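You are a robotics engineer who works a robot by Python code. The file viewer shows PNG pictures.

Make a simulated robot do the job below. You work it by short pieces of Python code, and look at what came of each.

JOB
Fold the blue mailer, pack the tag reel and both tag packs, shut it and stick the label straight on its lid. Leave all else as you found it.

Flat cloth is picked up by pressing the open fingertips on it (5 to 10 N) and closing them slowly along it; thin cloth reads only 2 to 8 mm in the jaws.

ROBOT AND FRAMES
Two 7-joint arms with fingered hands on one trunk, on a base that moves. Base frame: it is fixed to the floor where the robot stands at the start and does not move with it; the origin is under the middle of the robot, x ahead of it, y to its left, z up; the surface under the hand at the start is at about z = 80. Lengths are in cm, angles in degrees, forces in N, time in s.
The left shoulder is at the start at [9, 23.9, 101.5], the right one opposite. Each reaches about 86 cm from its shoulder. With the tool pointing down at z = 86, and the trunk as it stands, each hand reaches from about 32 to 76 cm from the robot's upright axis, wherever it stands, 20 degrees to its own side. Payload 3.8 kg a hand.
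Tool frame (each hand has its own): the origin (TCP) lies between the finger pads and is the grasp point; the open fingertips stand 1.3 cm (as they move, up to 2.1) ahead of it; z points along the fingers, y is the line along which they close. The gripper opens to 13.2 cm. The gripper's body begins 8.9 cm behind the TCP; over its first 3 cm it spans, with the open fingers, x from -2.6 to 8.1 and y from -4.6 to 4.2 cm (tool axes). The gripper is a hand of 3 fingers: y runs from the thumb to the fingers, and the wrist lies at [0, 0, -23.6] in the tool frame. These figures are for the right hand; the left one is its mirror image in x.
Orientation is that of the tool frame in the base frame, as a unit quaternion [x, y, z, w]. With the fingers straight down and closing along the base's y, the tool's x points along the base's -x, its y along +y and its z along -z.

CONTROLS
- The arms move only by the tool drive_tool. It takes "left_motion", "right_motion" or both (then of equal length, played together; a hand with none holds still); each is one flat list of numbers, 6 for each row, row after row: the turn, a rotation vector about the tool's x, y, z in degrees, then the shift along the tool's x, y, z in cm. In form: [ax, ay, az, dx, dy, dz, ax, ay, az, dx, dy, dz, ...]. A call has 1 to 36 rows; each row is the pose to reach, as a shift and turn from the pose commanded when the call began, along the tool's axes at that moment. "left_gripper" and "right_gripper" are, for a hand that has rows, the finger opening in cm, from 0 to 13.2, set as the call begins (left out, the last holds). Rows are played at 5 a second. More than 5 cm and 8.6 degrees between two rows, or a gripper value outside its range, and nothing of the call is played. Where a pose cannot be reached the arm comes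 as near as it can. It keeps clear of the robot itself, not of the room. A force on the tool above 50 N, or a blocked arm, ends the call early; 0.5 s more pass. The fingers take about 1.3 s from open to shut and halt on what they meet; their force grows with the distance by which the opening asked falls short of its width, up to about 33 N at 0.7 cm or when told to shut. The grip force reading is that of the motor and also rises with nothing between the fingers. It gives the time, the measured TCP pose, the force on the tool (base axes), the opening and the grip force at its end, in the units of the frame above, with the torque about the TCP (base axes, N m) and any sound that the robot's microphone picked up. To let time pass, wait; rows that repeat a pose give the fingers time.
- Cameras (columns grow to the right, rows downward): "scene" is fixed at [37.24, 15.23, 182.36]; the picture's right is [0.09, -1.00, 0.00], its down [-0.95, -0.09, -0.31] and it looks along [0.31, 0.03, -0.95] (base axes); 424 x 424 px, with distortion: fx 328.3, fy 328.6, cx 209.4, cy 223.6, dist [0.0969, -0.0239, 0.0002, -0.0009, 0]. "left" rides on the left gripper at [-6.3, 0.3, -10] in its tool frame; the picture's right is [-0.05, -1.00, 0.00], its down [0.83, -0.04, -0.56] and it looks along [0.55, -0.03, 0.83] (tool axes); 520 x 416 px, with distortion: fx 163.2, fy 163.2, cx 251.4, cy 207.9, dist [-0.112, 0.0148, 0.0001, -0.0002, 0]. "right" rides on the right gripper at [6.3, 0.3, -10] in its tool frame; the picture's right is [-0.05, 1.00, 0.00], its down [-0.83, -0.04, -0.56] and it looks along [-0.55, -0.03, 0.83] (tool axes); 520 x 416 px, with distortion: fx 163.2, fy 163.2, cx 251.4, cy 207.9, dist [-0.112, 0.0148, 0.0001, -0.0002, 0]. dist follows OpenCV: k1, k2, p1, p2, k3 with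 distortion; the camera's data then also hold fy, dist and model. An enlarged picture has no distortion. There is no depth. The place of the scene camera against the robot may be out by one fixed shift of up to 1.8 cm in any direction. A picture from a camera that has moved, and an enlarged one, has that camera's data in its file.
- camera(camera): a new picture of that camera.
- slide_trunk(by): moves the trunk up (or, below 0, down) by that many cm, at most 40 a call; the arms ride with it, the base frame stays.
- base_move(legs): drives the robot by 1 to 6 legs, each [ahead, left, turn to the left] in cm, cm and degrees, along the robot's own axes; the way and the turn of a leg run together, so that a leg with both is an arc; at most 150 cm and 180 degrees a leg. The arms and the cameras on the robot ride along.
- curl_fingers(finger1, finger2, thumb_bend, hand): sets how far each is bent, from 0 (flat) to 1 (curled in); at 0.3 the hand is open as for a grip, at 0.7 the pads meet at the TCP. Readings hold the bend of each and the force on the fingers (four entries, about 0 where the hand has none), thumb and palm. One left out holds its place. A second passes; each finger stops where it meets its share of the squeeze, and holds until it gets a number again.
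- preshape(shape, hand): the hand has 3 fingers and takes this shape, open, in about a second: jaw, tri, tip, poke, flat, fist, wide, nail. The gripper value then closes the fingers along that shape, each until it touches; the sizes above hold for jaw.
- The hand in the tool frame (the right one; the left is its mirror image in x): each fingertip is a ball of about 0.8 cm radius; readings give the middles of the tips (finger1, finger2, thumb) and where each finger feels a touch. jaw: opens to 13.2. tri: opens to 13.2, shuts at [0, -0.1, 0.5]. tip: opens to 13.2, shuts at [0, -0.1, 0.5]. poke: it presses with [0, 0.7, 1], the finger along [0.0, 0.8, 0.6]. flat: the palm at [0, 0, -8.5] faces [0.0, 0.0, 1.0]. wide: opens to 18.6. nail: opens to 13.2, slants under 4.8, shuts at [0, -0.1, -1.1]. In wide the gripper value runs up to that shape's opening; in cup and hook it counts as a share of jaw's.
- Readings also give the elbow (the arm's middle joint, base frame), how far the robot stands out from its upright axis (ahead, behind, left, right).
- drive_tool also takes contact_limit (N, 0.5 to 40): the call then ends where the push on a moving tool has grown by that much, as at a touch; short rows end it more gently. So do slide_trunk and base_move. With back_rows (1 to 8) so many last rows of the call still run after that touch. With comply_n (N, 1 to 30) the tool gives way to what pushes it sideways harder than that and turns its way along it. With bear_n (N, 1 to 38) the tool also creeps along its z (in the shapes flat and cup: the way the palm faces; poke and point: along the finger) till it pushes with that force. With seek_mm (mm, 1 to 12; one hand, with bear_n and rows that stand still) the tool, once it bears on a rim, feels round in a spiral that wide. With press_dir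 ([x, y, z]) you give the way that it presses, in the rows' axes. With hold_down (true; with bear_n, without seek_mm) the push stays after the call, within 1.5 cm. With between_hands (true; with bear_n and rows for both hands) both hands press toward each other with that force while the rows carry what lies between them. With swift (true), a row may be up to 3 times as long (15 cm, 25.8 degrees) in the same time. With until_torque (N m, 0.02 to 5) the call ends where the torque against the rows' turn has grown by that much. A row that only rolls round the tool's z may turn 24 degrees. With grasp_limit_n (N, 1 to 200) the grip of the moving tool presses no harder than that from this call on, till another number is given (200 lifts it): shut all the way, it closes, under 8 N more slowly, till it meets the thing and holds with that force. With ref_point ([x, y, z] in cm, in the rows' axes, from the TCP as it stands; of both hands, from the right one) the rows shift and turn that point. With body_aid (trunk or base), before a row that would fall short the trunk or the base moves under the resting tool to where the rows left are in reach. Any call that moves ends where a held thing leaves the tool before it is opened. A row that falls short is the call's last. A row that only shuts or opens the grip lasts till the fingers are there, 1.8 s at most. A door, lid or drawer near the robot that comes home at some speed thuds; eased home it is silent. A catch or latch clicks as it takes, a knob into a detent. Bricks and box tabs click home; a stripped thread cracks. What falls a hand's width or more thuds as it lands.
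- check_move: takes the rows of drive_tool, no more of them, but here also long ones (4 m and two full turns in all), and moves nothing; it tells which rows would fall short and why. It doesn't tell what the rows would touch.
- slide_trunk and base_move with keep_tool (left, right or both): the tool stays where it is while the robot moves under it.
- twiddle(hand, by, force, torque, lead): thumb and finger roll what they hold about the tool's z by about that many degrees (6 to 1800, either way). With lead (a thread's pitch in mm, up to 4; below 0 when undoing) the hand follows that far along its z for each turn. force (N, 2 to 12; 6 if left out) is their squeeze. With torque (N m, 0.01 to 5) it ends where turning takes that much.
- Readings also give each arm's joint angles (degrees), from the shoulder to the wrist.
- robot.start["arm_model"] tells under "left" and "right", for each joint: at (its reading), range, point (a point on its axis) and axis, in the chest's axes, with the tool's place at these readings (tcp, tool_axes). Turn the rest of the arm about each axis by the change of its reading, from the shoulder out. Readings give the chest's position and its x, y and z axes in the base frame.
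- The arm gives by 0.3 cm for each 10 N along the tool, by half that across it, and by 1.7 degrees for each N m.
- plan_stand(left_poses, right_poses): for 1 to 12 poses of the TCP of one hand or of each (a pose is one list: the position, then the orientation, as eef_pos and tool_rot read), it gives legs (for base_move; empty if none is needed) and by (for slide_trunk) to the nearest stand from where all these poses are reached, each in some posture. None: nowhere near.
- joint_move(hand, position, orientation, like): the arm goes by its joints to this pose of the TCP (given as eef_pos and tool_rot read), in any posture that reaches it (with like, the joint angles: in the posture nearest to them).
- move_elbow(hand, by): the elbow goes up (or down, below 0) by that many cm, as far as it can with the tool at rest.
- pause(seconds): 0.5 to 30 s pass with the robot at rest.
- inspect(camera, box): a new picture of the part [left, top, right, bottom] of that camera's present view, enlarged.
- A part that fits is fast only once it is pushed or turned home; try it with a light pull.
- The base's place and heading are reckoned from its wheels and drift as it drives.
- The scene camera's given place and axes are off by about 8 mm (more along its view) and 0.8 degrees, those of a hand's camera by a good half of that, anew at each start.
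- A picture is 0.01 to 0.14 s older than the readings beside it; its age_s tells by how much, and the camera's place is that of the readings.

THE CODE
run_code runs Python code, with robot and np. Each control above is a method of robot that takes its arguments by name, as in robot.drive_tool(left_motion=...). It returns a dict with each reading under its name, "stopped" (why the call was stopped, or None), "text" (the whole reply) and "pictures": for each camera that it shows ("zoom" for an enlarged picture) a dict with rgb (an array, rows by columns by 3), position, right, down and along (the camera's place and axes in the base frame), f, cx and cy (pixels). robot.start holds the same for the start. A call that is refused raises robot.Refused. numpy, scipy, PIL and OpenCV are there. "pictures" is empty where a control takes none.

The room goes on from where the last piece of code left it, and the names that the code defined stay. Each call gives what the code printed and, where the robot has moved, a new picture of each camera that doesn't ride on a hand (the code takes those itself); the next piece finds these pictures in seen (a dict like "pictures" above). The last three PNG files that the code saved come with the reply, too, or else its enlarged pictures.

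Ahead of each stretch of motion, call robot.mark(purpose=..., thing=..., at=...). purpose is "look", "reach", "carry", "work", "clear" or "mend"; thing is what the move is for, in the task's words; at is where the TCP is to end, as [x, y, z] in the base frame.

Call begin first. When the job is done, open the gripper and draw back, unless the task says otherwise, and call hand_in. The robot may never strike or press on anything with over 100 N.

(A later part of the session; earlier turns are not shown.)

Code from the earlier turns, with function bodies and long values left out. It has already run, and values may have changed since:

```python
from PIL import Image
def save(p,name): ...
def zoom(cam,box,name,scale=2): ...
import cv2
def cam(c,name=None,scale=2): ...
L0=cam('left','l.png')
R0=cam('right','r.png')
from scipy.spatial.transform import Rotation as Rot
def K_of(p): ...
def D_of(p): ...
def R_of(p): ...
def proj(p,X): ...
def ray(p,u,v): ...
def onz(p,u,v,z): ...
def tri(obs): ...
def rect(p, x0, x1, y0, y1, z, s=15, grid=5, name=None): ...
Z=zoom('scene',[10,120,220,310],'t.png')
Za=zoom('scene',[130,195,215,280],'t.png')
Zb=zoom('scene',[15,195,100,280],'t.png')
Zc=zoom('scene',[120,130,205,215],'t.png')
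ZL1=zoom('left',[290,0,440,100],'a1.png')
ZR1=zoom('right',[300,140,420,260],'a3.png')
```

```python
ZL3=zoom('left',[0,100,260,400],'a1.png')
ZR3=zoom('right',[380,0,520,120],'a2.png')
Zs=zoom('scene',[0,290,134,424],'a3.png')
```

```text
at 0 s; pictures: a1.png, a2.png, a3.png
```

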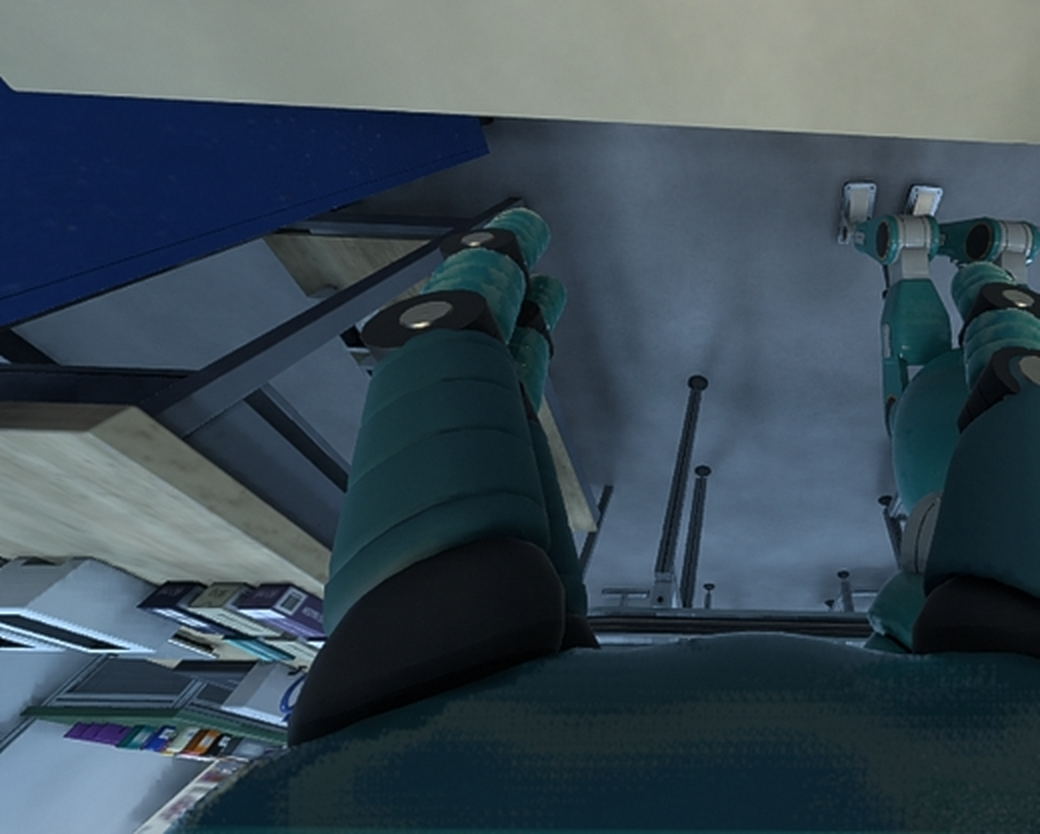

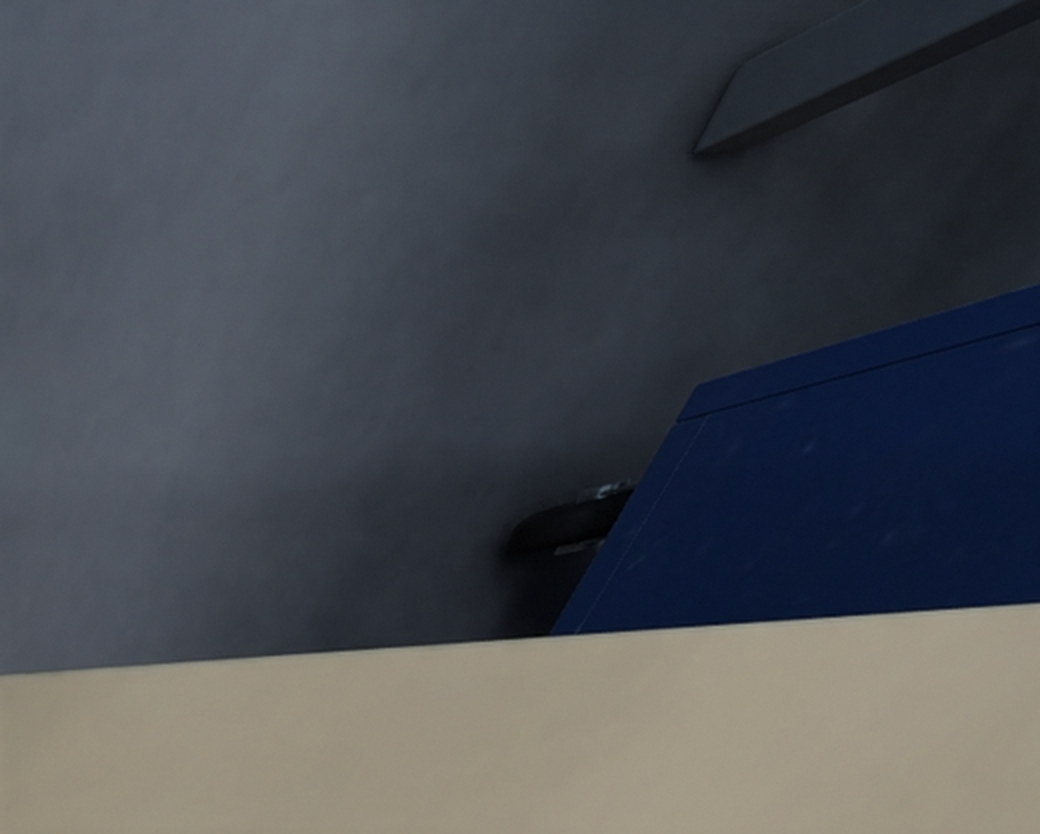

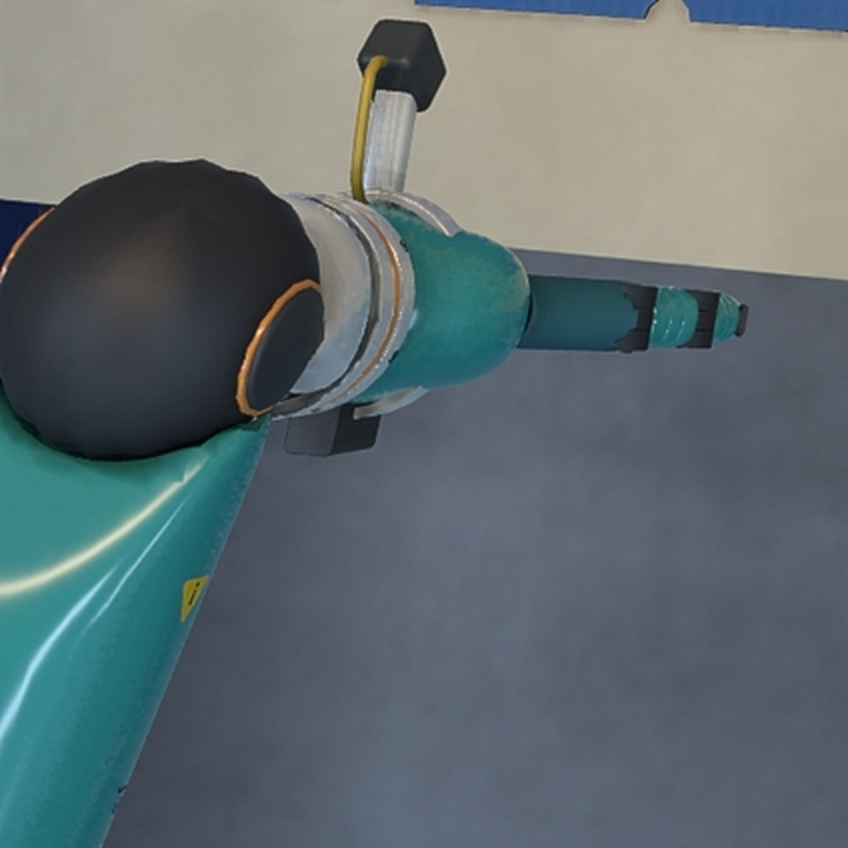

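```python
print('cart corner',tri([(ZL3,490/2,152/2),(ZR3,697/2,384/2)]))
print('leg foot',tri([(ZL3,520/2,197/2),(ZR3,693/2,153/2)]), onz(ZL3,260,98.5,0), onz(ZR3,346.5,76.5,0))
for z in (75,80,85,90): print(z,'bench corner',onz(ZL3,95/2,430/2,z), onz(ZL3,330/2,590/2,z),onz(ZL3,0,430/2,z))
print('table corner', onz(ZL3,10/2,90/2,80))
print('cart edge', [onz(ZL3,0,325/2,z) for z in (60,70,80)])
print('poles',onz(ZL3,697/2,383/2,0),onz(ZL3,702/2,470/2,0))
print('feet',onz(ZL3,860/2,182/2,0),onz(ZL3,925/2,185/2,0))
# triangulate blank corners between the two hand cameras
print(tri([(ZL1,135/2,581/2),(ZR1,877/2,163/2)]))
print(tri([(ZL1,430/2,495/2),(ZR1,590/2,242/2)]))
print(tri([(ZL1,915/2,114/2),(ZR1,269/2,437/2)]))
print(tri([(ZL1,316/2,560/2),(ZR1,692/2,196/2)]))
```

```text
cart corner (array([ 17.62965142, 109.52853132,  15.80106442]), [0.05943622447233458, 0.05943622447233751])
leg foot (array([  1.46252923, 114.37007635,   1.85790006]), [0.15713733107078953, 0.15713733107078823]) [  0.63841179 115.59820066   0.        ] [  1.00119512 116.24119567   0.        ]
75 bench corner [-16.22781455 150.53342822  75.        ] [-85.44742834 152.97525792  75.        ] [-17.04405664 166.36938284  75.        ]
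80 bench corner [ -8.739957  136.4299735  80.       ] [-68.84212956 138.55017126  80.        ] [ -9.44868564 150.18005423  80.        ]
85 bench corner [ -1.25209944 122.32651878  85.        ] [-52.23683078 124.1250846   85.        ] [ -1.85331464 133.99072561  85.        ]
90 bench corner [  6.23575811 108.22306406  90.        ] [-35.631532   109.69999794  90.        ] [  5.74205636 117.801397    90.        ]
table corner [ 35.59445254 102.1420251   80.        ]
cart edge [array([ -7.307456  , 180.79275068,  60.        ]), array([  1.74229023, 154.86134006,  70.        ]), array([ 10.79203645, 128.92992943,  80.        ])]
poles [-80.10106632  62.94976652   0.        ] [-147.81693131   62.77051667    0.        ]
feet [10.69509762  9.45020621  0.        ] [ 10.80585041 -10.83461777   0.        ]
(array([47.05403013, 34.02303262, 80.36589958]), [0.08305591913082064, 0.08305591913083737])
(array([49.01744647, 26.68812879, 80.5152044 ]), [0.02705540706594413, 0.02705540706594636])
(array([55.40365716, 18.64578063, 80.61323954]), [0.026979089690829027, 0.026979089690808998])
(array([47.72793693, 29.16349838, 80.40476065]), [0.09577659038446704, 0.09577659038446105])
at 0 s; pictures: none, as the robot has not moved
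```

```python
np.set_printoptions(precision=2,suppress=True)
AM=robot.start['arm_model']
ST=dict(robot.start)
def fk_chest(h,q):
    m=AM[h]; T=np.eye(4); pts=[]
    for i in range(7):
        a=np.array(m['axis'][i]); a=a/np.linalg.norm(a); p=np.array(m['point'][i]); R=Rot.from_rotvec(a*np.radians(q[i]-m['at'][i])).as_matrix()
        pts.append(T[:3,:3]@p+T[:3,3])
        Ti=np.eye(4); Ti[:3,:3]=R; Ti[:3,3]=p-R@p; T=T@Ti
    Rt=np.array(m['tool_axes']).T
    return T[:3,:3]@np.array(m['tcp'])+T[:3,3], T[:3,:3]@Rt, np.array(pts)
def fk(h,q,cp=None,ca=None):
    cp=np.array(ST['chest position'] if cp is None else cp); C=np.array(ST['chest axes'] if ca is None else ca).T
    p,R,pts=fk_chest(h,q); return cp+C@p, C@R, cp+pts@C.T
for h in('left','right'):
    p,R,pts=fk(h,ST[h+'_joint angles']); print(h,p,R,pts,sep='\n')
from scipy.optimize import least_squares
def ik(h,p,R,q0,cp=None,ca=None,w=0.003):
    lo,hi=np.array(AM[h]['range']).T; q0=np.clip(q0,lo+.01,hi-.01)
    def f(q):
        pp,RR,_=fk(h,q,cp,ca); return np.r_[pp-p,Rot.from_matrix(RR@R.T).as_rotvec()*30,w*(q-q0)]
    s=least_squares(f,q0,bounds=(lo,hi),max_nfev=60); return s.x,np.linalg.norm(s.fun[:6])
```

```text
left
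[ 34.4   42.95 102.87]
[[-1. -0.  0.]
 [ 0.  1. -0.]
 [-0. -0. -1.]]
[[  6.85  17.27 101.47]
 [  9.05  23.81 101.51]
 [  6.91  30.63 108.03]
 [  4.8   46.69 124.02]
 [ 14.51  46.87 126.27]
 [ 34.37  42.98 126.51]
 [ 34.38  42.97 121.  ]]
right
[43.85  2.79 98.21]
[[-1. -0. -0.]
 [-0.  1. -0.]
 [ 0. -0. -1.]]
[[  6.85 -17.51 101.47]
 [  9.85 -23.46 103.27]
 [ 19.39 -24.42 104.53]
 [ 41.76 -23.98 108.76]
 [ 44.42 -15.49 113.26]
 [ 43.87   2.82 121.85]
 [ 43.87   2.82 116.35]]
at 0 s; pictures: none, as the robot has not moved
```

```python
def Rzy(z,y):
    z=np.array(z,float); z/=np.linalg.norm(z); y=np.array(y,float); y-=z*(y@z); y/=np.linalg.norm(y); return np.c_[np.cross(y,z),y,z]
def dirv(az,el):  # azimuth from +x to the left, el = angle below horizontal
    a,e=np.radians([az,el]); return np.array([np.cos(a)*np.cos(e),np.sin(a)*np.cos(e),-np.sin(e)])
def scoopR(az,el,thumb_low=True):
    up=dirv(az,el-90); return Rzy(dirv(az,el),up if thumb_low else -up)
def P7(p,R): return [float(v) for v in p]+[float(v) for v in Rot.from_matrix(R).as_quat()]
rp=[P7([45,43,82],scoopR(2,55)),P7([57,43,88],scoopR(2,100)),P7([74,27,82],scoopR(80,50)),P7([61,18,82],scoopR(92,50)),P7([62,36,84],scoopR(92,90))]
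lp=[P7([64,54,81.5],scoopR(-88,65,False)),P7([61,76,82],scoopR(-88,50,False)),P7([62,58,84],scoopR(-88,90,False))]
r=robot.plan_stand(left_poses=lp,right_poses=rp); print(r['text'])
cp0=np.array(ST['chest position'])
for x0 in (0,5,10):
    cp=cp0+[x0,47,0]; print('x0',x0)
    for h,ps in(('right',rp),('left',lp)):
        for P in ps:
            best=[]
            for q0 in ([100,60,-50,95,80,-90,0],[66,120,-27,110,40,-90,0]) if h=='right' else ([66,143,-27,110,-44,90,-79],[100,60,-50,95,-80,90,-79]):
                q,e=ik(h,np.array(P[:3]),Rot.from_quat(P[3:]).as_matrix(),np.array(q0,float),cp); best.append((q.round(0),round(e,1)))
            print(h,P[:3],best)
```

```text
legs: [[15.0, 37.5, 0.0]]
by: -10.0
x0 0
right [45.0, 43.0, 82.0] [(array([  96.,   40.,  -59.,  135.,   46., -115.,   97.]), np.float64(0.0)), (array([  96.,   40.,  -59.,  135.,   46., -115.,   97.]), np.float64(0.0))]
right [57.0, 43.0, 88.0] [(array([ 116.,   34.,  -56.,   65.,   90., -112.,   56.]), np.float64(0.0)), (array([ 114.,   32.,  -51.,   65.,   85., -115.,   55.]), np.float64(0.0))]
right [74.0, 27.0, 82.0] [(array([110.,  39., -39.,  12.,  96., -87., -86.]), np.float64(0.3)), (array([109.,  37., -14.,  12.,  72., -90., -86.]), np.float64(0.3))]
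right [61.0, 18.0, 82.0] [(array([ 81.,  64., -26.,  63., 106., -95., -77.]), np.float64(0.0)), (array([  78.,   58.,  -13.,   63.,   95., -102.,  -76.]), np.float64(0.0))]
right [62.0, 36.0, 84.0] [(array([ 111.,   44.,  -58.,   71.,   83., -102.,  -41.]), np.float64(0.0)), (array([ 104.,   38.,  -43.,   71.,   70., -111.,  -44.]), np.float64(0.0))]
left [64.0, 54.0, 81.5] [(array([-60., 147.,  90.,  88., -62.,  52., -49.]), np.float64(9.1)), (array([103.,  48., -54.,  70., -85.,  82., -45.]), np.float64(0.0))]
left [61.0, 76.0, 82.0] [(array([ 86.,  73., -46.,  67., -59.,  83., -77.]), np.float64(0.0)), (array([ 84.,  72., -41.,  67., -62.,  85., -76.]), np.float64(0.0))]
left [62.0, 58.0, 84.0] [(array([-53., 147.,  90.,  92., -77.,  71., -37.]), np.float64(10.5)), (array([113.,  45., -62.,  71., -94., 100., -37.]), np.float64(0.0))]
x0 5
right [45.0, 43.0, 82.0] [(array([ 106.,   40.,  -69.,  143.,   53., -115.,  114.]), np.float64(0.0)), (array([ 106.,   40.,  -69.,  143.,   53., -115.,  114.]), np.float64(0.0))]
right [57.0, 43.0, 88.0] [(array([ 115.,   40.,  -57.,   81.,   96., -110.,   67.]), np.float64(0.0)), (array([ 111.,   37.,  -50.,   81.,   91., -115.,   67.]), np.float64(0.0))]
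right [74.0, 27.0, 82.0] [(array([ 92.,  53., -33.,  54.,  99., -84., -64.]), np.float64(0.0)), (array([ 89.,  47., -18.,  54.,  85., -92., -64.]), np.float64(0.0))]
right [61.0, 18.0, 82.0] [(array([ 69.,  70., -19.,  79., 109., -92., -71.]), np.float64(0.0)), (array([ 67.,  64., -10.,  79., 102., -99., -69.]), np.float64(0.0))]
right [62.0, 36.0, 84.0] [(array([ 108.,   49.,  -57.,   87.,   85., -103.,  -31.]), np.float64(0.0)), (array([ 101.,   43.,  -43.,   87.,   76., -112.,  -33.]), np.float64(0.0))]
left [64.0, 54.0, 81.5] [(array([-60., 147.,  90.,  92., -63.,  54., -44.]), np.float64(6.0)), (array([ 99.,  54., -53.,  86., -85.,  80., -36.]), np.float64(0.0))]
left [61.0, 76.0, 82.0] [(array([ 77.,  82., -42.,  83., -56.,  77., -73.]), np.float64(0.0)), (array([ 77.,  82., -41.,  83., -56.,  78., -73.]), np.float64(0.0))]
left [62.0, 58.0, 84.0] [(array([-52., 147.,  90.,  97., -77.,  74., -32.]), np.float64(7.8)), (array([110.,  51., -60.,  87., -92., 101., -27.]), np.float64(0.0))]
x0 10
right [45.0, 43.0, 82.0] [(array([ 115.,   33.,  -77.,  144.,   62., -115.,  129.]), np.float64(2.0)), (array([ 115.,   33.,  -77.,  144.,   62., -115.,  129.]), np.float64(2.0))]
right [57.0, 43.0, 88.0] [(array([ 115.,   44.,  -59.,   94.,  101., -107.,   77.]), np.float64(0.0)), (array([ 109.,   39.,  -49.,   94.,   95., -115.,   78.]), np.float64(0.0))]
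right [74.0, 27.0, 82.0] [(array([ 82.,  60., -30.,  74., 101., -81., -55.]), np.float64(0.0)), (array([ 79.,  54., -19.,  74.,  92., -89., -54.]), np.float64(0.0))]
right [61.0, 18.0, 82.0] [(array([ 56.,  71.,  -6.,  92., 109., -92., -65.]), np.float64(0.0)), (array([ 56.,  69.,  -4.,  92., 107., -95., -64.]), np.float64(0.0))]
right [62.0, 36.0, 84.0] [(array([ 105.,   53.,  -55.,  100.,   88., -104.,  -22.]), np.float64(0.0)), (array([  98.,   47.,  -44.,  100.,   81., -113.,  -23.]), np.float64(0.0))]
left [64.0, 54.0, 81.5] [(array([-59., 147.,  90.,  98., -66.,  54., -38.]), np.float64(3.2)), (array([ 95.,  58., -51., 100., -86.,  79., -28.]), np.float64(0.0))]
left [61.0, 76.0, 82.0] [(array([ 68.,  91., -39.,  95., -51.,  70., -72.]), np.float64(0.0)), (array([ 74.,  93., -47.,  96., -48.,  68., -74.]), np.float64(0.0))]
left [62.0, 58.0, 84.0] [(array([-51., 147.,  90., 103., -76.,  76., -26.]), np.float64(5.5)), (array([108.,  55., -59., 100., -90., 101., -18.]), np.float64(0.0))]
at 0 s; pictures: scene
```

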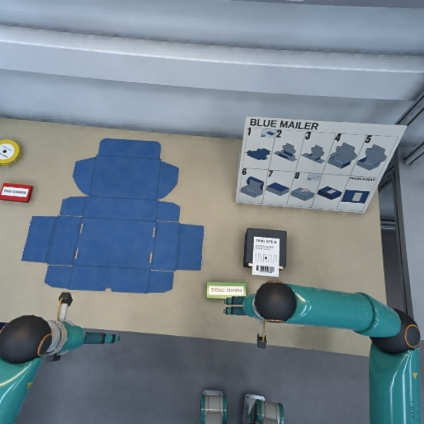

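```python
ZRlab=zoom('right',[190,200,290,280],'a1.png')
ZSlab=zoom('scene',[230,218,300,288],'a2.png')
ZRg=zoom('right',[250,145,340,215],'a3.png')
```

```text
at 0 s; pictures: a1.png, a2.png, a3.png
```

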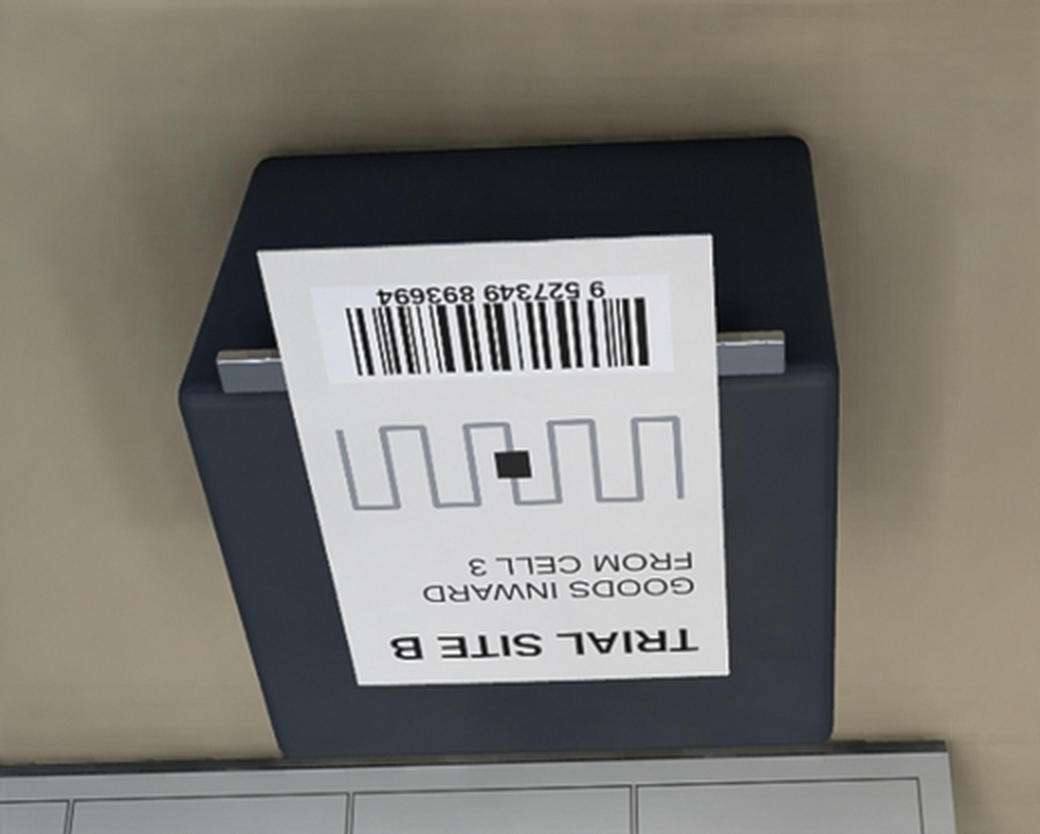

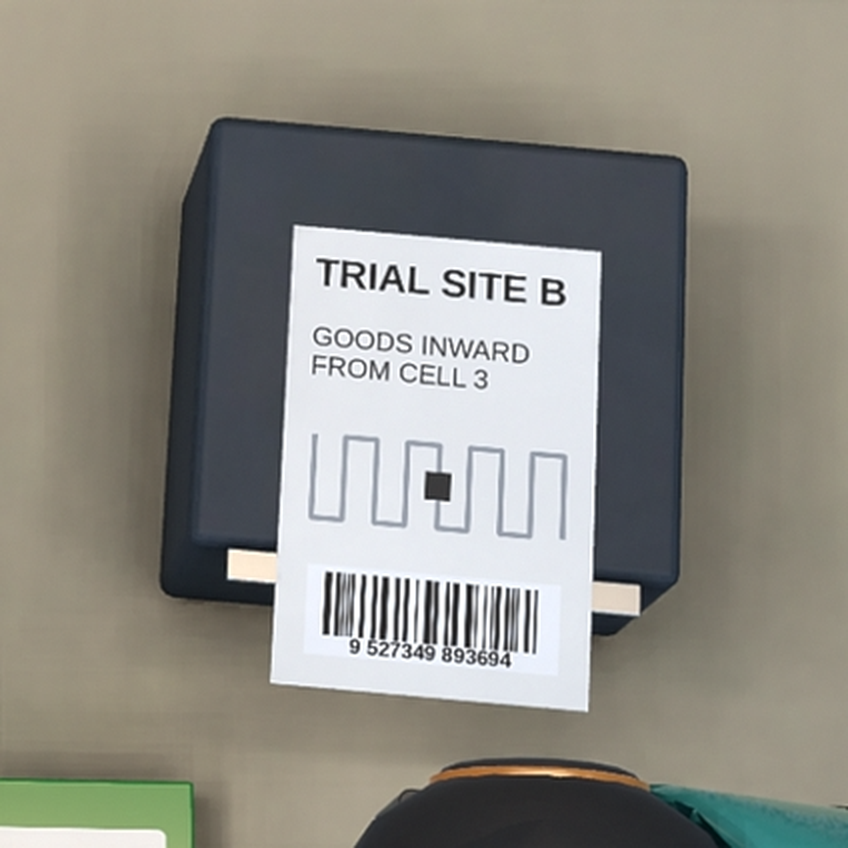

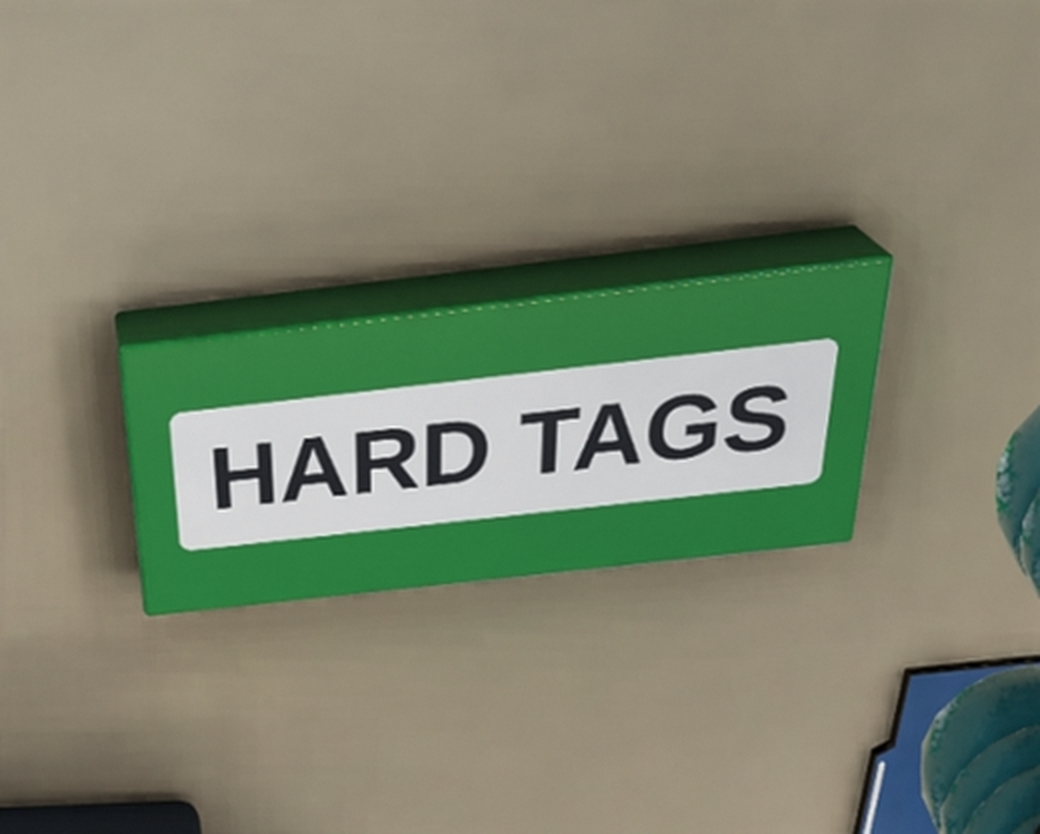

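```python
LOG=[]
def upd(r,show=True):
    global ST
    for k,v in r.items():
        if k not in('pictures',): ST[k]=v
    LOG.append({k:v for k,v in r.items() if k!='pictures'})
    if show: brief(r)
    return r
def brief(r):
    s='t=%.1f stop=%s'%(r['t'],r['stopped'])
    for h in('left','right'):
        if h+'_eef_pos' in r:
            s+='\n %s p=%s F=%s T=%s w=%s g=%s ff=%s q=%s'%(h[0],r[h+'_eef_pos'],r[h+'_force'],r[h+'_wrist_torque'],r[h+'_width'],r[h+'_finger_force'],r.get(h+'_finger forces'),np.round(r[h+'_joint angles']).astype(int).tolist())
    for l in r['text'].split('\n'):
        if any(w in l.lower() for w in('sound','click','thud','short','touch','heard','crack')): s+='\n  >'+l
    print(s)
robot.mark(purpose='reach',thing='blue mailer',at=[48,50,98])
r=upd(robot.base_move(legs=[[4,47,0]])); print(r['text'])
r=upd(robot.preshape(shape='nail',hand='right')); print(r['text'])
R1=cam('right','r.png'); L1=cam('left','l.png')
```

```text
t=4.8 stop=None
 l p=[38.53, 89.78, 102.88] F=[-0.4, 0.2, 0.0] T=[0.01, -0.02, -0.01] w=13.2 g=0.1 ff=[0.0, 0.1, 0.0, 0.1, 0.1, 0.0] q=[66, 143, -27, 110, -44, 91, -79]
 r p=[47.89, 49.47, 98.31] F=[-0.2, -0.3, 0.0] T=[0.04, 0.02, 0.01] w=13.2 g=0.0 ff=[0.0, 0.0, 0.0, 0.1, 0.0, 0.1] q=[126, 33, -51, 94, 100, -115, 2]
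t: 4.8
left_eef_pos: [38.53, 89.78, 102.88]
left_tool_rot: [0.0, 1.0, 0.0, 0.0]
left_force: [-0.4, 0.2, 0.0]
left_wrist_torque: [0.01, -0.02, -0.01]
left_width: 13.2
left_finger_force: 0.1
left_shape: jaw
left_bend: [0.3, 0.3, 0.3]
left_finger forces: [0.0, 0.1, 0.0, 0.1, 0.1, 0.0]
left_fingertips: [[-1.18, 7.47, 0.48], [1.26, 7.37, 0.55], [-0.01, -7.51, 0.37]]
left_joint angles: [66.2, 143.0, -26.7, 110.1, -43.7, 90.6, -78.9]
left_elbow: [8.87, 93.17, 124.07]
right_eef_pos: [47.89, 49.47, 98.31]
right_tool_rot: [0.001, 1.0, 0.0, 0.0]
right_force: [-0.2, -0.3, 0.0]
right_wrist_torque: [0.04, 0.02, 0.01]
right_width: 13.2
right_finger_force: 0.0
right_shape: jaw
right_bend: [0.3, 0.3, 0.3]
right_finger forces: [0.0, 0.0, 0.0, 0.1, 0.0, 0.1]
right_fingertips: [[1.14, 7.4, 0.6], [-1.28, 7.38, 0.51], [-0.04, -7.56, 0.38]]
right_joint angles: [125.9, 33.3, -50.9, 93.5, 100.0, -115.2, 1.7]
right_elbow: [45.73, 22.59, 108.69]
trunk travel left (down, up): [-32.5, 15.7]
robot x, y, heading: [3.67, 46.48, -0.2]
stands out: [49.8, 28.3, 54.1, 31.2]
chest position: [9.1, 46.61, 102.56]
chest axes: [[0.8577, -0.0012, -0.5142], [0.0014, 1.0, 0.0001], [0.5142, -0.0008, 0.8577]]
t=5.7 stop=None
 l p=[38.51, 89.81, 102.88] F=[1.1, -0.1, 0.6] T=[0.03, -0.01, 0.02] w=13.2 g=0.0 ff=[0.1, 0.0, 0.0, 0.0, 0.0, 0.0] q=[66, 143, -27, 110, -44, 91, -79]
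 r p=[47.88, 49.5, 98.31] F=[-0.1, 0.3, -0.4] T=[0.0, 0.01, -0.06] w=13.2 g=0.0 ff=[0.0, 0.0, 0.1, 0.1, 0.0, 0.0] q=[126, 33, -51, 94, 100, -115, 2]
t: 5.7
left_eef_pos: [38.51, 89.81, 102.88]
left_tool_rot: [0.0, 1.0, 0.0, 0.0]
left_force: [1.1, -0.1, 0.6]
left_wrist_torque: [0.03, -0.01, 0.02]
left_width: 13.2
left_finger_force: 0.0
left_shape: jaw
left_bend: [0.3, 0.3, 0.3]
left_finger forces: [0.1, 0.0, 0.0, 0.0, 0.0, 0.0]
left_fingertips: [[-1.18, 7.47, 0.48], [1.26, 7.37, 0.55], [-0.01, -7.51, 0.37]]
left_joint angles: [66.2, 143.0, -26.7, 110.1, -43.7, 90.6, -78.9]
left_elbow: [8.84, 93.59, 124.22]
right_eef_pos: [47.88, 49.5, 98.31]
right_tool_rot: [0.001, 1.0, 0.0, 0.0]
right_force: [-0.1, 0.3, -0.4]
right_wrist_torque: [0.0, 0.01, -0.06]
right_width: 13.2
right_finger_force: 0.0
right_shape: nail
right_bend: [0.3, 0.3, 0.3]
right_finger forces: [0.0, 0.0, 0.1, 0.1, 0.0, 0.0]
right_fingertips: [[1.14, 7.4, 0.6], [-1.28, 7.38, 0.51], [-0.04, -7.56, 0.38]]
right_joint angles: [125.8, 33.3, -50.9, 93.5, 100.0, -115.2, 1.7]
right_elbow: [45.73, 22.59, 108.69]
trunk travel left (down, up): [-32.5, 15.7]
robot x, y, heading: [3.67, 46.5, -0.2]
stands out: [49.8, 28.3, 54.1, 31.2]
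chest position: [9.08, 46.64, 102.56]
chest axes: [[0.8578, -0.0012, -0.5141], [0.0014, 1.0, 0.0], [0.5141, -0.0007, 0.8578]]
at 6 s; pictures: scene, r.png, l.png
```

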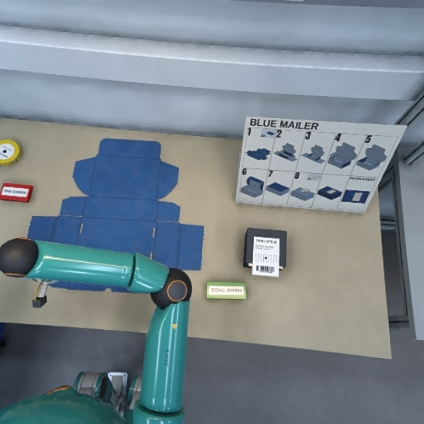

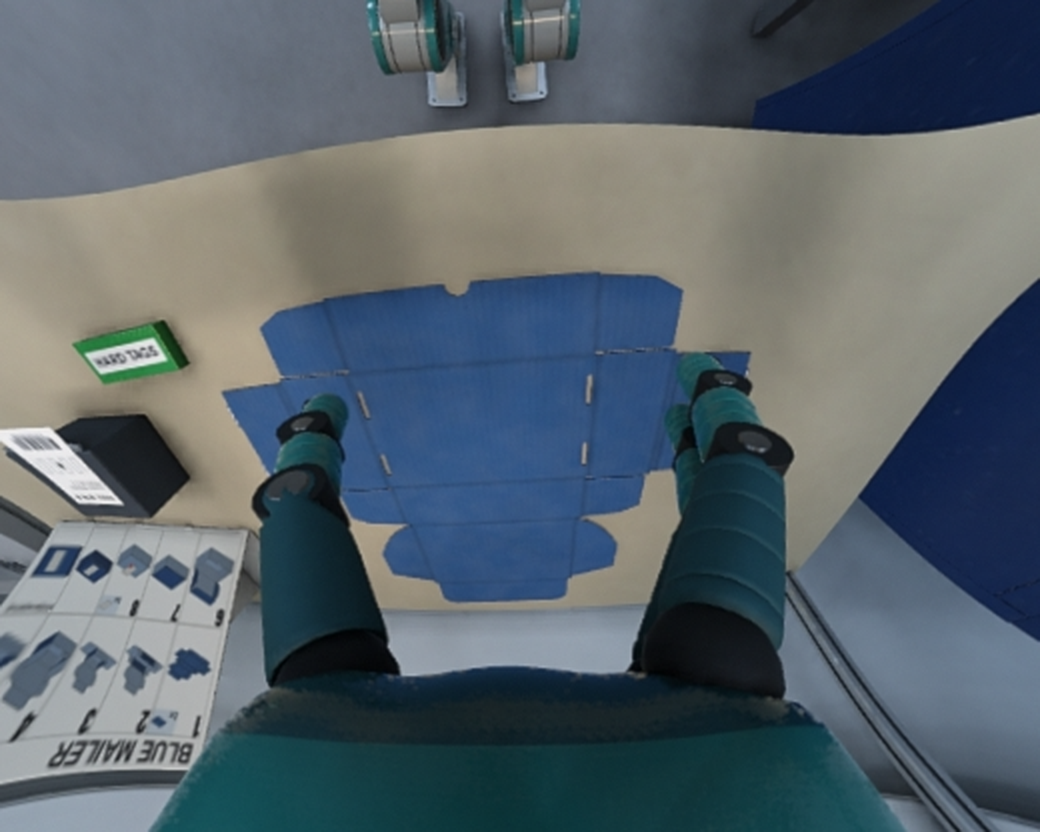

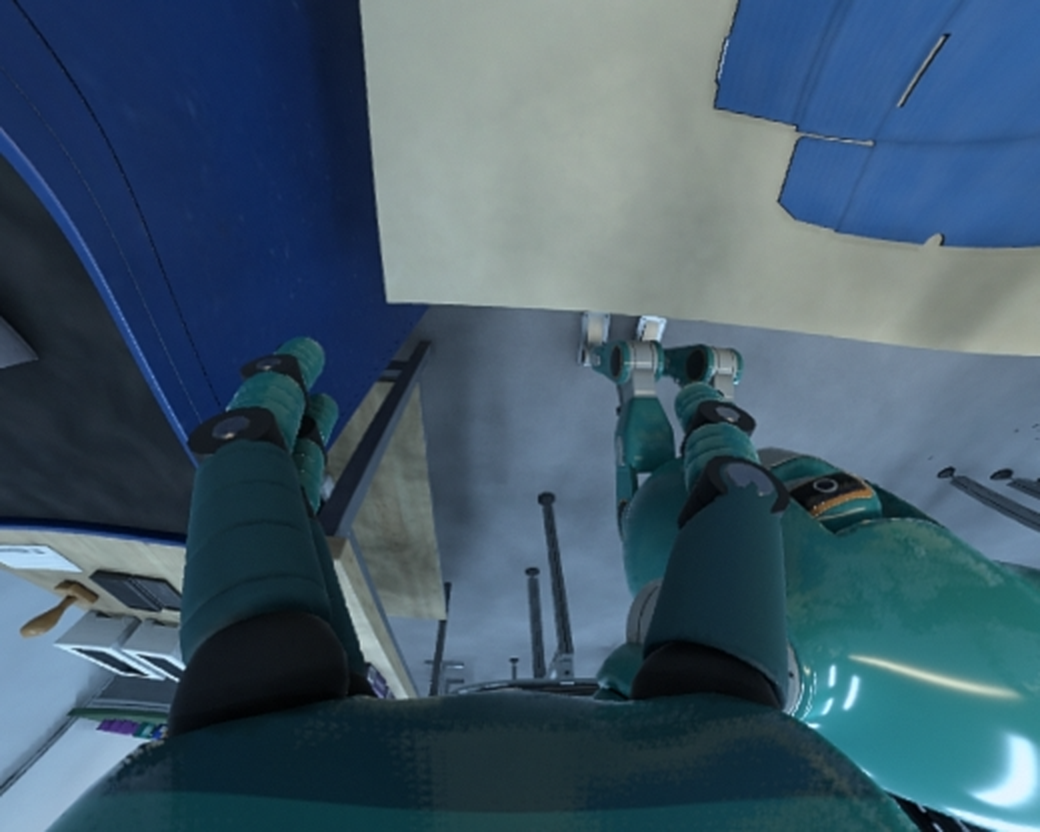

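```python
def Rz(a): return Rot.from_euler('z',a,degrees=True).as_matrix()
def Rx(a): return Rot.from_euler('x',a,degrees=True).as_matrix()
def Ry(a): return Rot.from_euler('y',a,degrees=True).as_matrix()
def TR(R,p):
    T=np.eye(4); T[:3,:3]=R; T[:3,3]=p; return T
def hinge(pt,ax,a):
    R=Rot.from_rotvec(np.array(ax,float)*np.radians(a)).as_matrix(); pt=np.array(pt,float); return TR(R,pt-R@pt)
HX,HY=7.85,12.27
def mir(P): return [(x,-y) for x,y in P]
PAN={}
PAN['base']=(None,None,None,[(-HX,-HY),(HX,-HY),(HX,HY),(-HX,HY)])
PAN['front']=('base',(-HX,0,0),(0,1,0),[(-HX,-12),(-HX,12),(-15.25,12),(-15.25,-12)])
PAN['back']=('base',(HX,0,0),(0,-1,0),[(HX,-12),(HX,12),(15.35,12),(15.35,-12)])
PAN['lid']=('back',(15.35,0,0),(0,-1,0),[(15.35,-11.15),(15.35,11.15),(30.7,11.15),(30.7,-11.15)])
PAN['tuck']=('lid',(30.7,0,0),(0,-1,0),[(30.7,-10.7),(35.5,-10.7),(36.9,-10.1),(37.5,-8.7),(37.5,8.7),(36.9,10.1),(35.5,10.7),(30.7,10.7)])
for s,n in((1,'L'),(-1,'R')):
    m=(lambda P:P) if s>0 else mir
    PAN['fe'+n]=('front',(0,s*12,0),(s,0,0),m([(-8.1,12),(-8.1,19.0),(-8.5,19.4),(-13.5,19.4),(-14.75,17.0),(-15.05,12)]))
    PAN['be'+n]=('back',(0,s*12,0),(s,0,0),m([(8.15,12),(8.15,19.0),(8.55,19.4),(13.55,19.4),(14.8,17.0),(15.1,12)]))
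    PAN['out'+n]=('base',(0,s*HY,0),(s,0,0),m([(-8,HY),(8,HY),(8,19.77),(-8,19.77)]))
    PAN['roll'+n]=('out'+n,(0,s*19.77,0),(s,0,0),m([(-7.6,19.77),(7.6,19.77),(7.6,20.38),(-7.6,20.38)]))
    PAN['in'+n]=('roll'+n,(0,s*20.38,0),(s,0,0),m([(-7.6,20.38),(7.6,20.38),(7.29,27.65),(5.6,27.65),(5.5,27.95),(2.8,27.95),(2.7,27.65),(-2.7,27.65),(-2.8,27.95),(-5.5,27.95),(-5.6,27.65),(-7.29,27.65)]))
    PAN['dust'+n]=('lid',(0,s*11.15,0),(s,0,0),m([(15.55,11.15),(15.7,12.2),(16.25,13.3),(17.15,14.35),(18.4,15.4),(20.0,16.5),(22.05,17.6),(27.7,17.6),(30.05,11.15)]))
    for k,sx in enumerate((1,-1)): PAN['slot%d'%k+n]=('base',(0,0,0),(1,0,0),m([(sx*2.55,11.39),(sx*5.77,11.39),(sx*5.77,11.84),(sx*2.55,11.84)]))
def panT(name,ang):
    par,pt,ax,_=PAN[name]
    if par is None: return np.eye(4)
    return panT(par,ang)@hinge(pt,ax,ang.get(name,0))
def boxT(B): return TR(Rz(B[3]),B[:3])
def panpt(name,xy,ang,B): return (boxT(B)@panT(name,ang)@np.array([xy[0],xy[1],xy[2] if len(xy)>2 else 0,1.]))[:3]
def overlay(p,B,ang,name=None,scale=2,extra=(),only=None):
    im=np.ascontiguousarray(np.array(Image.fromarray(p['rgb']).resize((p['rgb'].shape[1]*scale,p['rgb'].shape[0]*scale),Image.LANCZOS)))
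    for n in PAN:
        if only and n not in only: continue
        P=np.array([panpt(n,xy,ang,B) for xy in PAN[n][3]]); 
        for a,b in zip(P,np.roll(P,-1,0)):
            X=a+(b-a)*np.linspace(0,1,14)[:,None]; Xc=(X-p['position'])@R_of(p).T
            ok=(Xc[:,2]>0.5)&(np.hypot(Xc[:,0],Xc[:,1])<3*Xc[:,2])
            uv=(proj(p,X)+.5)*scale-.5
            for i in range(13):
                if ok[i] and ok[i+1] and np.abs(uv[i:i+2]).max()<5000: cv2.line(im,tuple((uv[i]*16).astype(int)),tuple((uv[i+1]*16).astype(int)),(255,60,0),1,cv2.LINE_AA,4)
    for X in extra:
        uv=(proj(p,X)[0]+.5)*scale-.5; cv2.circle(im,tuple(uv.astype(int)),4,(255,255,0),1,cv2.LINE_AA)
    if name: Image.fromarray(im).save(name)
    return im
Bs=np.array([61.18,47.53,80,2.02])
overlay(Z,Bs,{},'a1.png')
def zoomp(c,box): return robot.inspect(camera=c,box=box)['pictures']['zoom']
ZR=zoomp('right',[150,125,350,285])
B=np.array([62,46.6,80.4,2.0])
overlay(ZR,B,{},'a2.png')
```

```text
at 6 s; pictures: a1.png, a2.png
```

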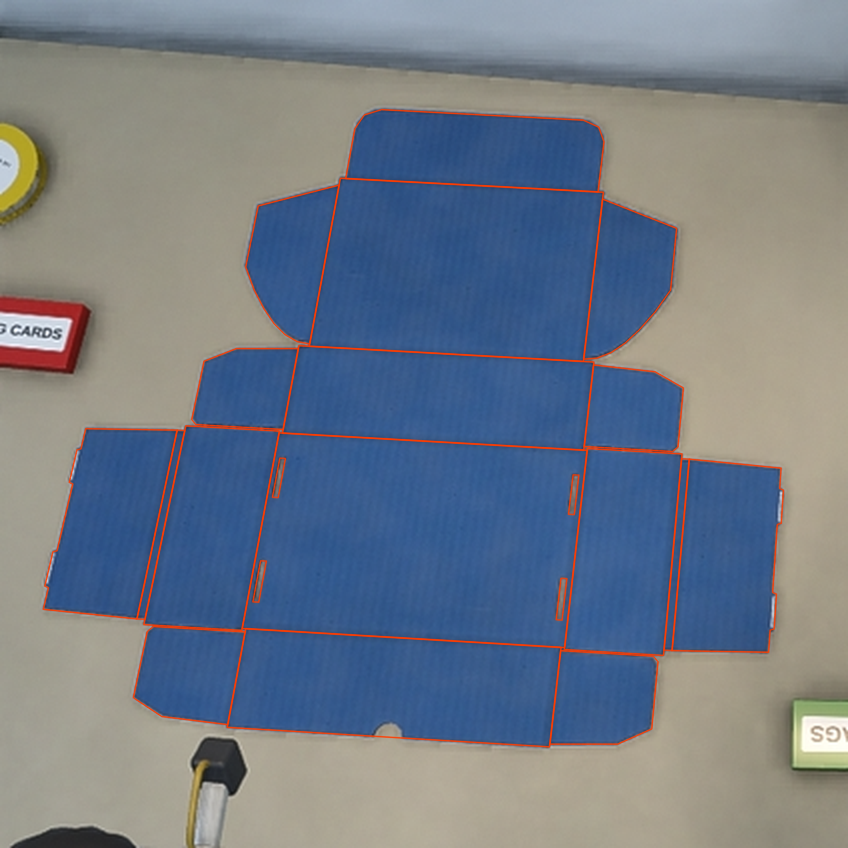

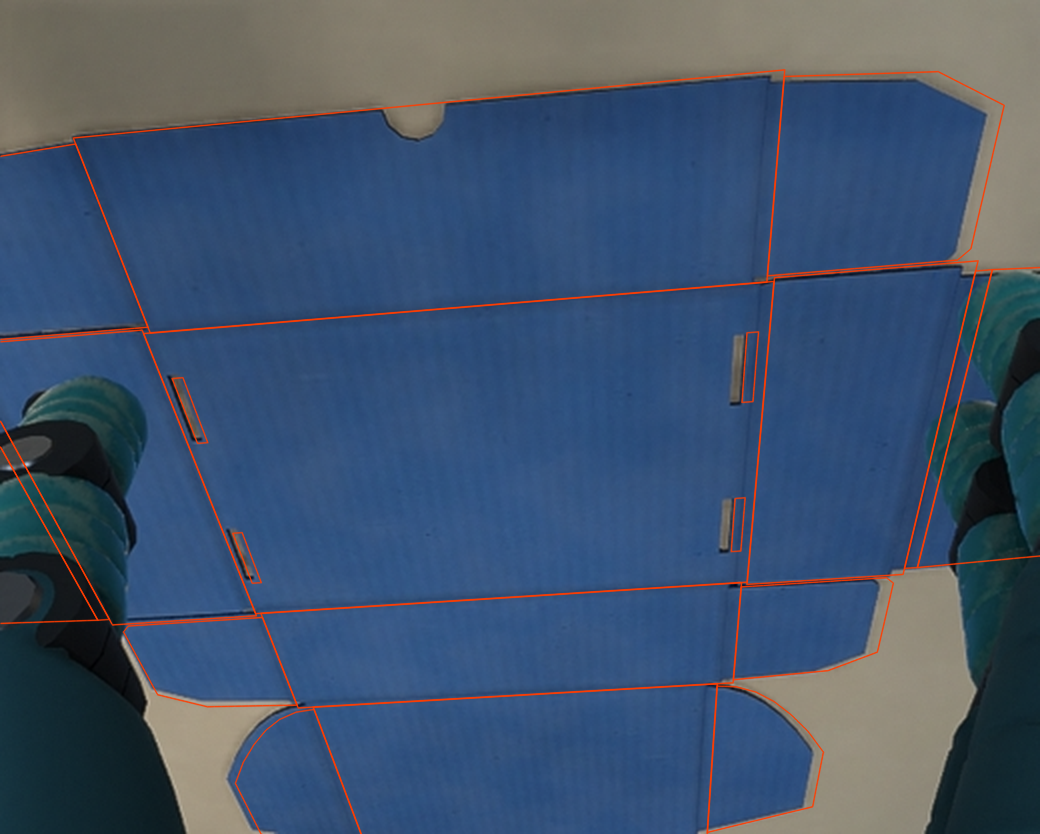

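```python
from scipy.spatial.transform import Slerp
from scipy.interpolate import PchipInterpolator
def meas(h): return np.array(ST[h+'_eef_pos'],float), Rot.from_quat(ST[h+'_tool_rot']).as_matrix()
CMD={h:meas(h) for h in('left','right')}
def ang(Ra,Rb): return np.degrees(Rot.from_matrix(Ra.T@Rb).magnitude())
def dense(start,wps,smooth=True):
    W=[start]+list(wps); P=np.array([w[0] for w in W],float); Rs=Rot.from_matrix(np.array([w[1] for w in W]))
    d=np.array([max(np.linalg.norm(P[i+1]-P[i])/4.5,ang(W[i][1],W[i+1][1])/7.8,1e-4) for i in range(len(W)-1)])
    s=np.r_[0,np.cumsum(d)]
    fp=PchipInterpolator(s,P) if smooth and len(W)>2 else (lambda t:np.array([np.interp(t,s,P[:,k]) for k in range(3)]).T)
    sl=Slerp(s,Rs)
    return s[-1],(lambda u:[(p,R) for p,R in zip(fp(np.clip(u*s[-1],0,s[-1])),sl(np.clip(u*s[-1],0,s[-1])).as_matrix())])
def okrows(start,poses):
    W=[start]+poses
    return all(np.linalg.norm(a[0]-b[0])<4.95 and ang(a[1],b[1])<8.5 for a,b in zip(W,W[1:]))
def plan(n=None,ease=0.35,smooth=True,**hw):
    fs={h:dense(CMD[h],w,smooth) for h,w in hw.items()}
    n=n or max(1,int(np.ceil(max(f[0] for f in fs.values()))))
    while True:
        u=np.arange(1,n+1)/n; u=(1-ease)*u+ease*(u*u*(3-2*u))
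        out={h:f[1](u) for h,f in fs.items()}
        if all(okrows(CMD[h],out[h]) for h in out): return out
        n+=1
def rows(h,poses):
    p0,R0=CMD[h]; o=[]
    for p,R in poses: o+=list(np.degrees(Rot.from_matrix(R0.T@R).as_rotvec()))+list(R0.T@(np.array(p)-p0))
    return [float(v) for v in o]
def check(pl):
    r=robot.check_move(**{h+'_motion':rows(h,p) for h,p in pl.items()}); print('check:',len(list(pl.values())[0]),'rows;',r['text'][:900]); return r
def play(pl,lg=None,rg=None,show=True,**kw):
    a={h+'_motion':rows(h,p) for h,p in pl.items()}
    if lg is not None: a['left_gripper']=lg
    if rg is not None: a['right_gripper']=rg
    r=upd(robot.drive_tool(**a,**kw),show)
    for h,p in pl.items():
        m=meas(h)
        if r['stopped'] or 'bear_n' in kw or 'comply_n' in kw: CMD[h]=m
        else:
            e=m[0]-p[-1][0]; ea=ang(m[1],p[-1][1])
            if show: print('  ',h,'err',e,round(ea,1))
            CMD[h]=(np.array(p[-1][0],float),p[-1][1])
    return r
def W(x,y,z): return (boxT(B)@np.array([x,y,z,1.]))[:3]
def toB(p): return (np.linalg.inv(boxT(B))@np.r_[p,1])[:3]
def SR(az,el,thumb_low=True): return scoopR(az+B[3],el,thumb_low)
B=np.array([62.05,46.25,80.2,2.0])
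pL,RL=CMD['left']
Rh=SR(-90,60)
pl=plan(left=[(np.array([52,74,99.]),Rz(90)@RL),(W(1,7,7),Rh)],right=[(W(-18.5,-5,7),SR(0,58))])
check(pl)
```

```text
check: 26 rows; left hand would fall short: row 18, 19, 20, 21, 22, 23, 24, 25, 26 (row 18: joint 2 at its end (1 is at the shoulder); short by 0.9 cm and 3.0 degrees; another posture of the arm reaches the last pose; with body_aid the robot looks for a place from which the rows are in reach)
left fingertips at the last pose, as now bent (base frame): [[61.7, 46.4, 90.4], [64.1, 46.5, 90.4], [62.5, 59.4, 83.1]]
right fingertips at the last pose, as now bent (base frame): [[50.2, 42.0, 90.7], [50.3, 39.6, 90.7], [37.6, 40.4, 82.9]]
at 6 s; pictures: scene
```

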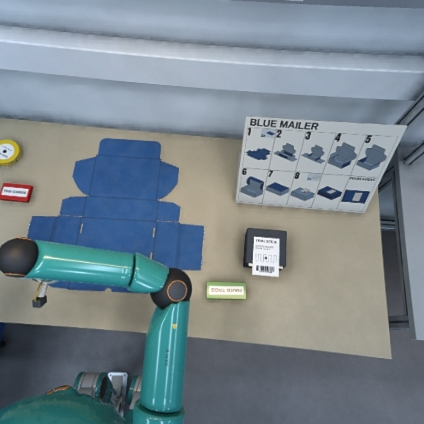

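```python
qL=np.array(ST['left_joint angles'])
tp=W(1,8,12)
for like in ([99,54,-53,86,95,-80,-36],[99,54,-53,86,-85,80,144]):
    q,e=ik('left',tp,Rh,np.array(like,float)); print(q,e)
    for u in np.linspace(0,1,9):
        p,R,pts=fk('left',qL+(q-qL)*u); ln=pL+(tp-pL)*u
        print('  ',p,'wrist',pts[5],'elbow',pts[3],'dev',round(np.linalg.norm(np.cross(p-pL,tp-pL))/np.linalg.norm(tp-pL),1))
```

```text
[105.89  57.16 -47.22  84.96 103.24 -86.5  -35.02] 0.0002715954842028543
   [ 38.41  89.67 102.93] wrist [ 38.38  89.7  126.56] elbow [  8.81  93.45 124.08] dev 0.2
   [ 48.14  79.66 105.59] wrist [ 40.76  92.12 124.26] elbow [ 11.57  97.1  120.09] dev 6.4
   [ 56.41  74.52 114.21] wrist [ 43.9   93.16 121.6 ] elbow [ 15.21  99.49 116.  ] dev 17.6
   [ 64.11  75.92 121.68] wrist [ 47.61  92.61 118.9 ] elbow [ 19.57 100.52 112.11] dev 27.9
   [ 71.87  79.79 122.37] wrist [ 51.58  90.36 116.46] elbow [ 24.4  100.13 108.67] dev 33.6
   [ 78.19  80.09 115.55] wrist [ 55.45  86.42 114.52] elbow [ 29.41  98.33 105.88] dev 33.6
   [ 79.81  73.85 105.02] wrist [ 58.8   80.9  113.23] elbow [ 34.26  95.21 103.87] dev 27.4
   [74.3  63.39 96.06] wrist [ 61.23  74.02 112.63] elbow [ 38.64  90.91 102.68] dev 15.1
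   [62.77 54.28 92.2 ] wrist [ 62.36  66.09 112.67] elbow [ 42.23  85.64 102.3 ] dev 0.0
[105.89  57.17 -47.22  84.96 -76.76  86.5  144.97] 0.000271733365890081
   [ 38.41  89.67 102.93] wrist [ 38.38  89.7  126.56] elbow [  8.81  93.45 124.08] dev 0.2
   [ 42.04  89.53 100.81] wrist [ 40.76  92.12 124.26] elbow [ 11.57  97.1  120.09] dev 3.1
   [45.98 88.2  98.59] wrist [ 43.9   93.16 121.6 ] elbow [ 15.21  99.49 116.  ] dev 6.0
   [50.06 85.55 96.48] wrist [ 47.61  92.61 118.9 ] elbow [ 19.57 100.52 112.11] dev 8.1
   [54.03 81.54 94.67] wrist [ 51.58  90.36 116.46] elbow [ 24.4  100.13 108.67] dev 9.2
   [57.58 76.21 93.31] wrist [ 55.45  86.42 114.52] elbow [ 29.4   98.33 105.88] dev 9.0
   [60.41 69.73 92.46] wrist [ 58.8   80.9  113.23] elbow [ 34.26  95.21 103.87] dev 7.5
   [62.22 62.32 92.12] wrist [ 61.23  74.02 112.63] elbow [ 38.64  90.91 102.69] dev 4.4
   [62.77 54.28 92.2 ] wrist [ 62.36  66.09 112.66] elbow [ 42.23  85.64 102.3 ] dev 0.0
at 6 s; pictures: none, as the robot has not moved
```

```python
def ony(p,u,v,y):
    d=ray(p,u,v); return p['position']+d*(y-p['position'][1])/d[1]
def onx(p,u,v,x):
    d=ray(p,u,v); return p['position']+d*(x-p['position'][0])/d[0]
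for uv in((50,125),(90,220),(10,75)): print(ony(L1,*uv,109.3))
print(onz(L1,193,151,80.1))
```

```text
[ 43.4  109.3   98.13]
[ 32.66 109.3   99.13]
[ 46.84 109.3   98.59]
[ 35.93 101.33  80.1 ]
at 6 s; pictures: none, as the robot has not moved
```

```python
robot.mark(purpose='reach',thing='blue mailer',at=[float(v) for v in W(1,7,1.5)])
P=P7(tp,Rh)
r=upd(robot.joint_move(hand='left',position=P[:3],orientation=P[3:],like=[105.9,57.2,-47.2,85,-76.8,86.5,145]))
CMD['left']=(tp,Rh); print(meas('left')[0]-tp, ang(meas('left')[1],Rh))
ZL_a=zoomp('left',[130,90,390,300]); L2=cam('left')
pl=plan(left=[(W(1,7,3.5),Rh)],right=[(W(-18.5,-5,6),SR(0,58))])
check(pl)
overlay(L2,B,{},'a1.png')
```

```text
t=10.8 stop=None
 l p=[62.72, 54.23, 92.23] F=[0.3, -0.2, 1.0] T=[-0.03, 0.02, 0.0] w=13.2 g=0.1 ff=[0.0, 0.0, 0.0, 0.0, 0.0, 0.1] q=[106, 57, -48, 85, -76, 86, 145]
 r p=[47.88, 49.49, 98.31] F=[0.1, -0.6, 0.4] T=[0.01, 0.0, 0.0] w=13.2 g=0.1 ff=[0.0, 0.1, 0.0, 0.0, 0.0, 0.0] q=[125, 33, -51, 94, 100, -115, 2]
[-0.05 -0.05  0.03] 0.27581170014360734
check: 13 rows; every row is in reach
left fingertips at the last pose, as now bent (base frame): [[61.8, 46.6, 87.0], [64.2, 46.7, 87.0], [62.6, 59.6, 79.6]]
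right fingertips at the last pose, as now bent (base frame): [[50.2, 42.0, 89.7], [50.3, 39.6, 89.7], [37.6, 40.4, 81.9]]
at 11 s; pictures: scene, a1.png
```

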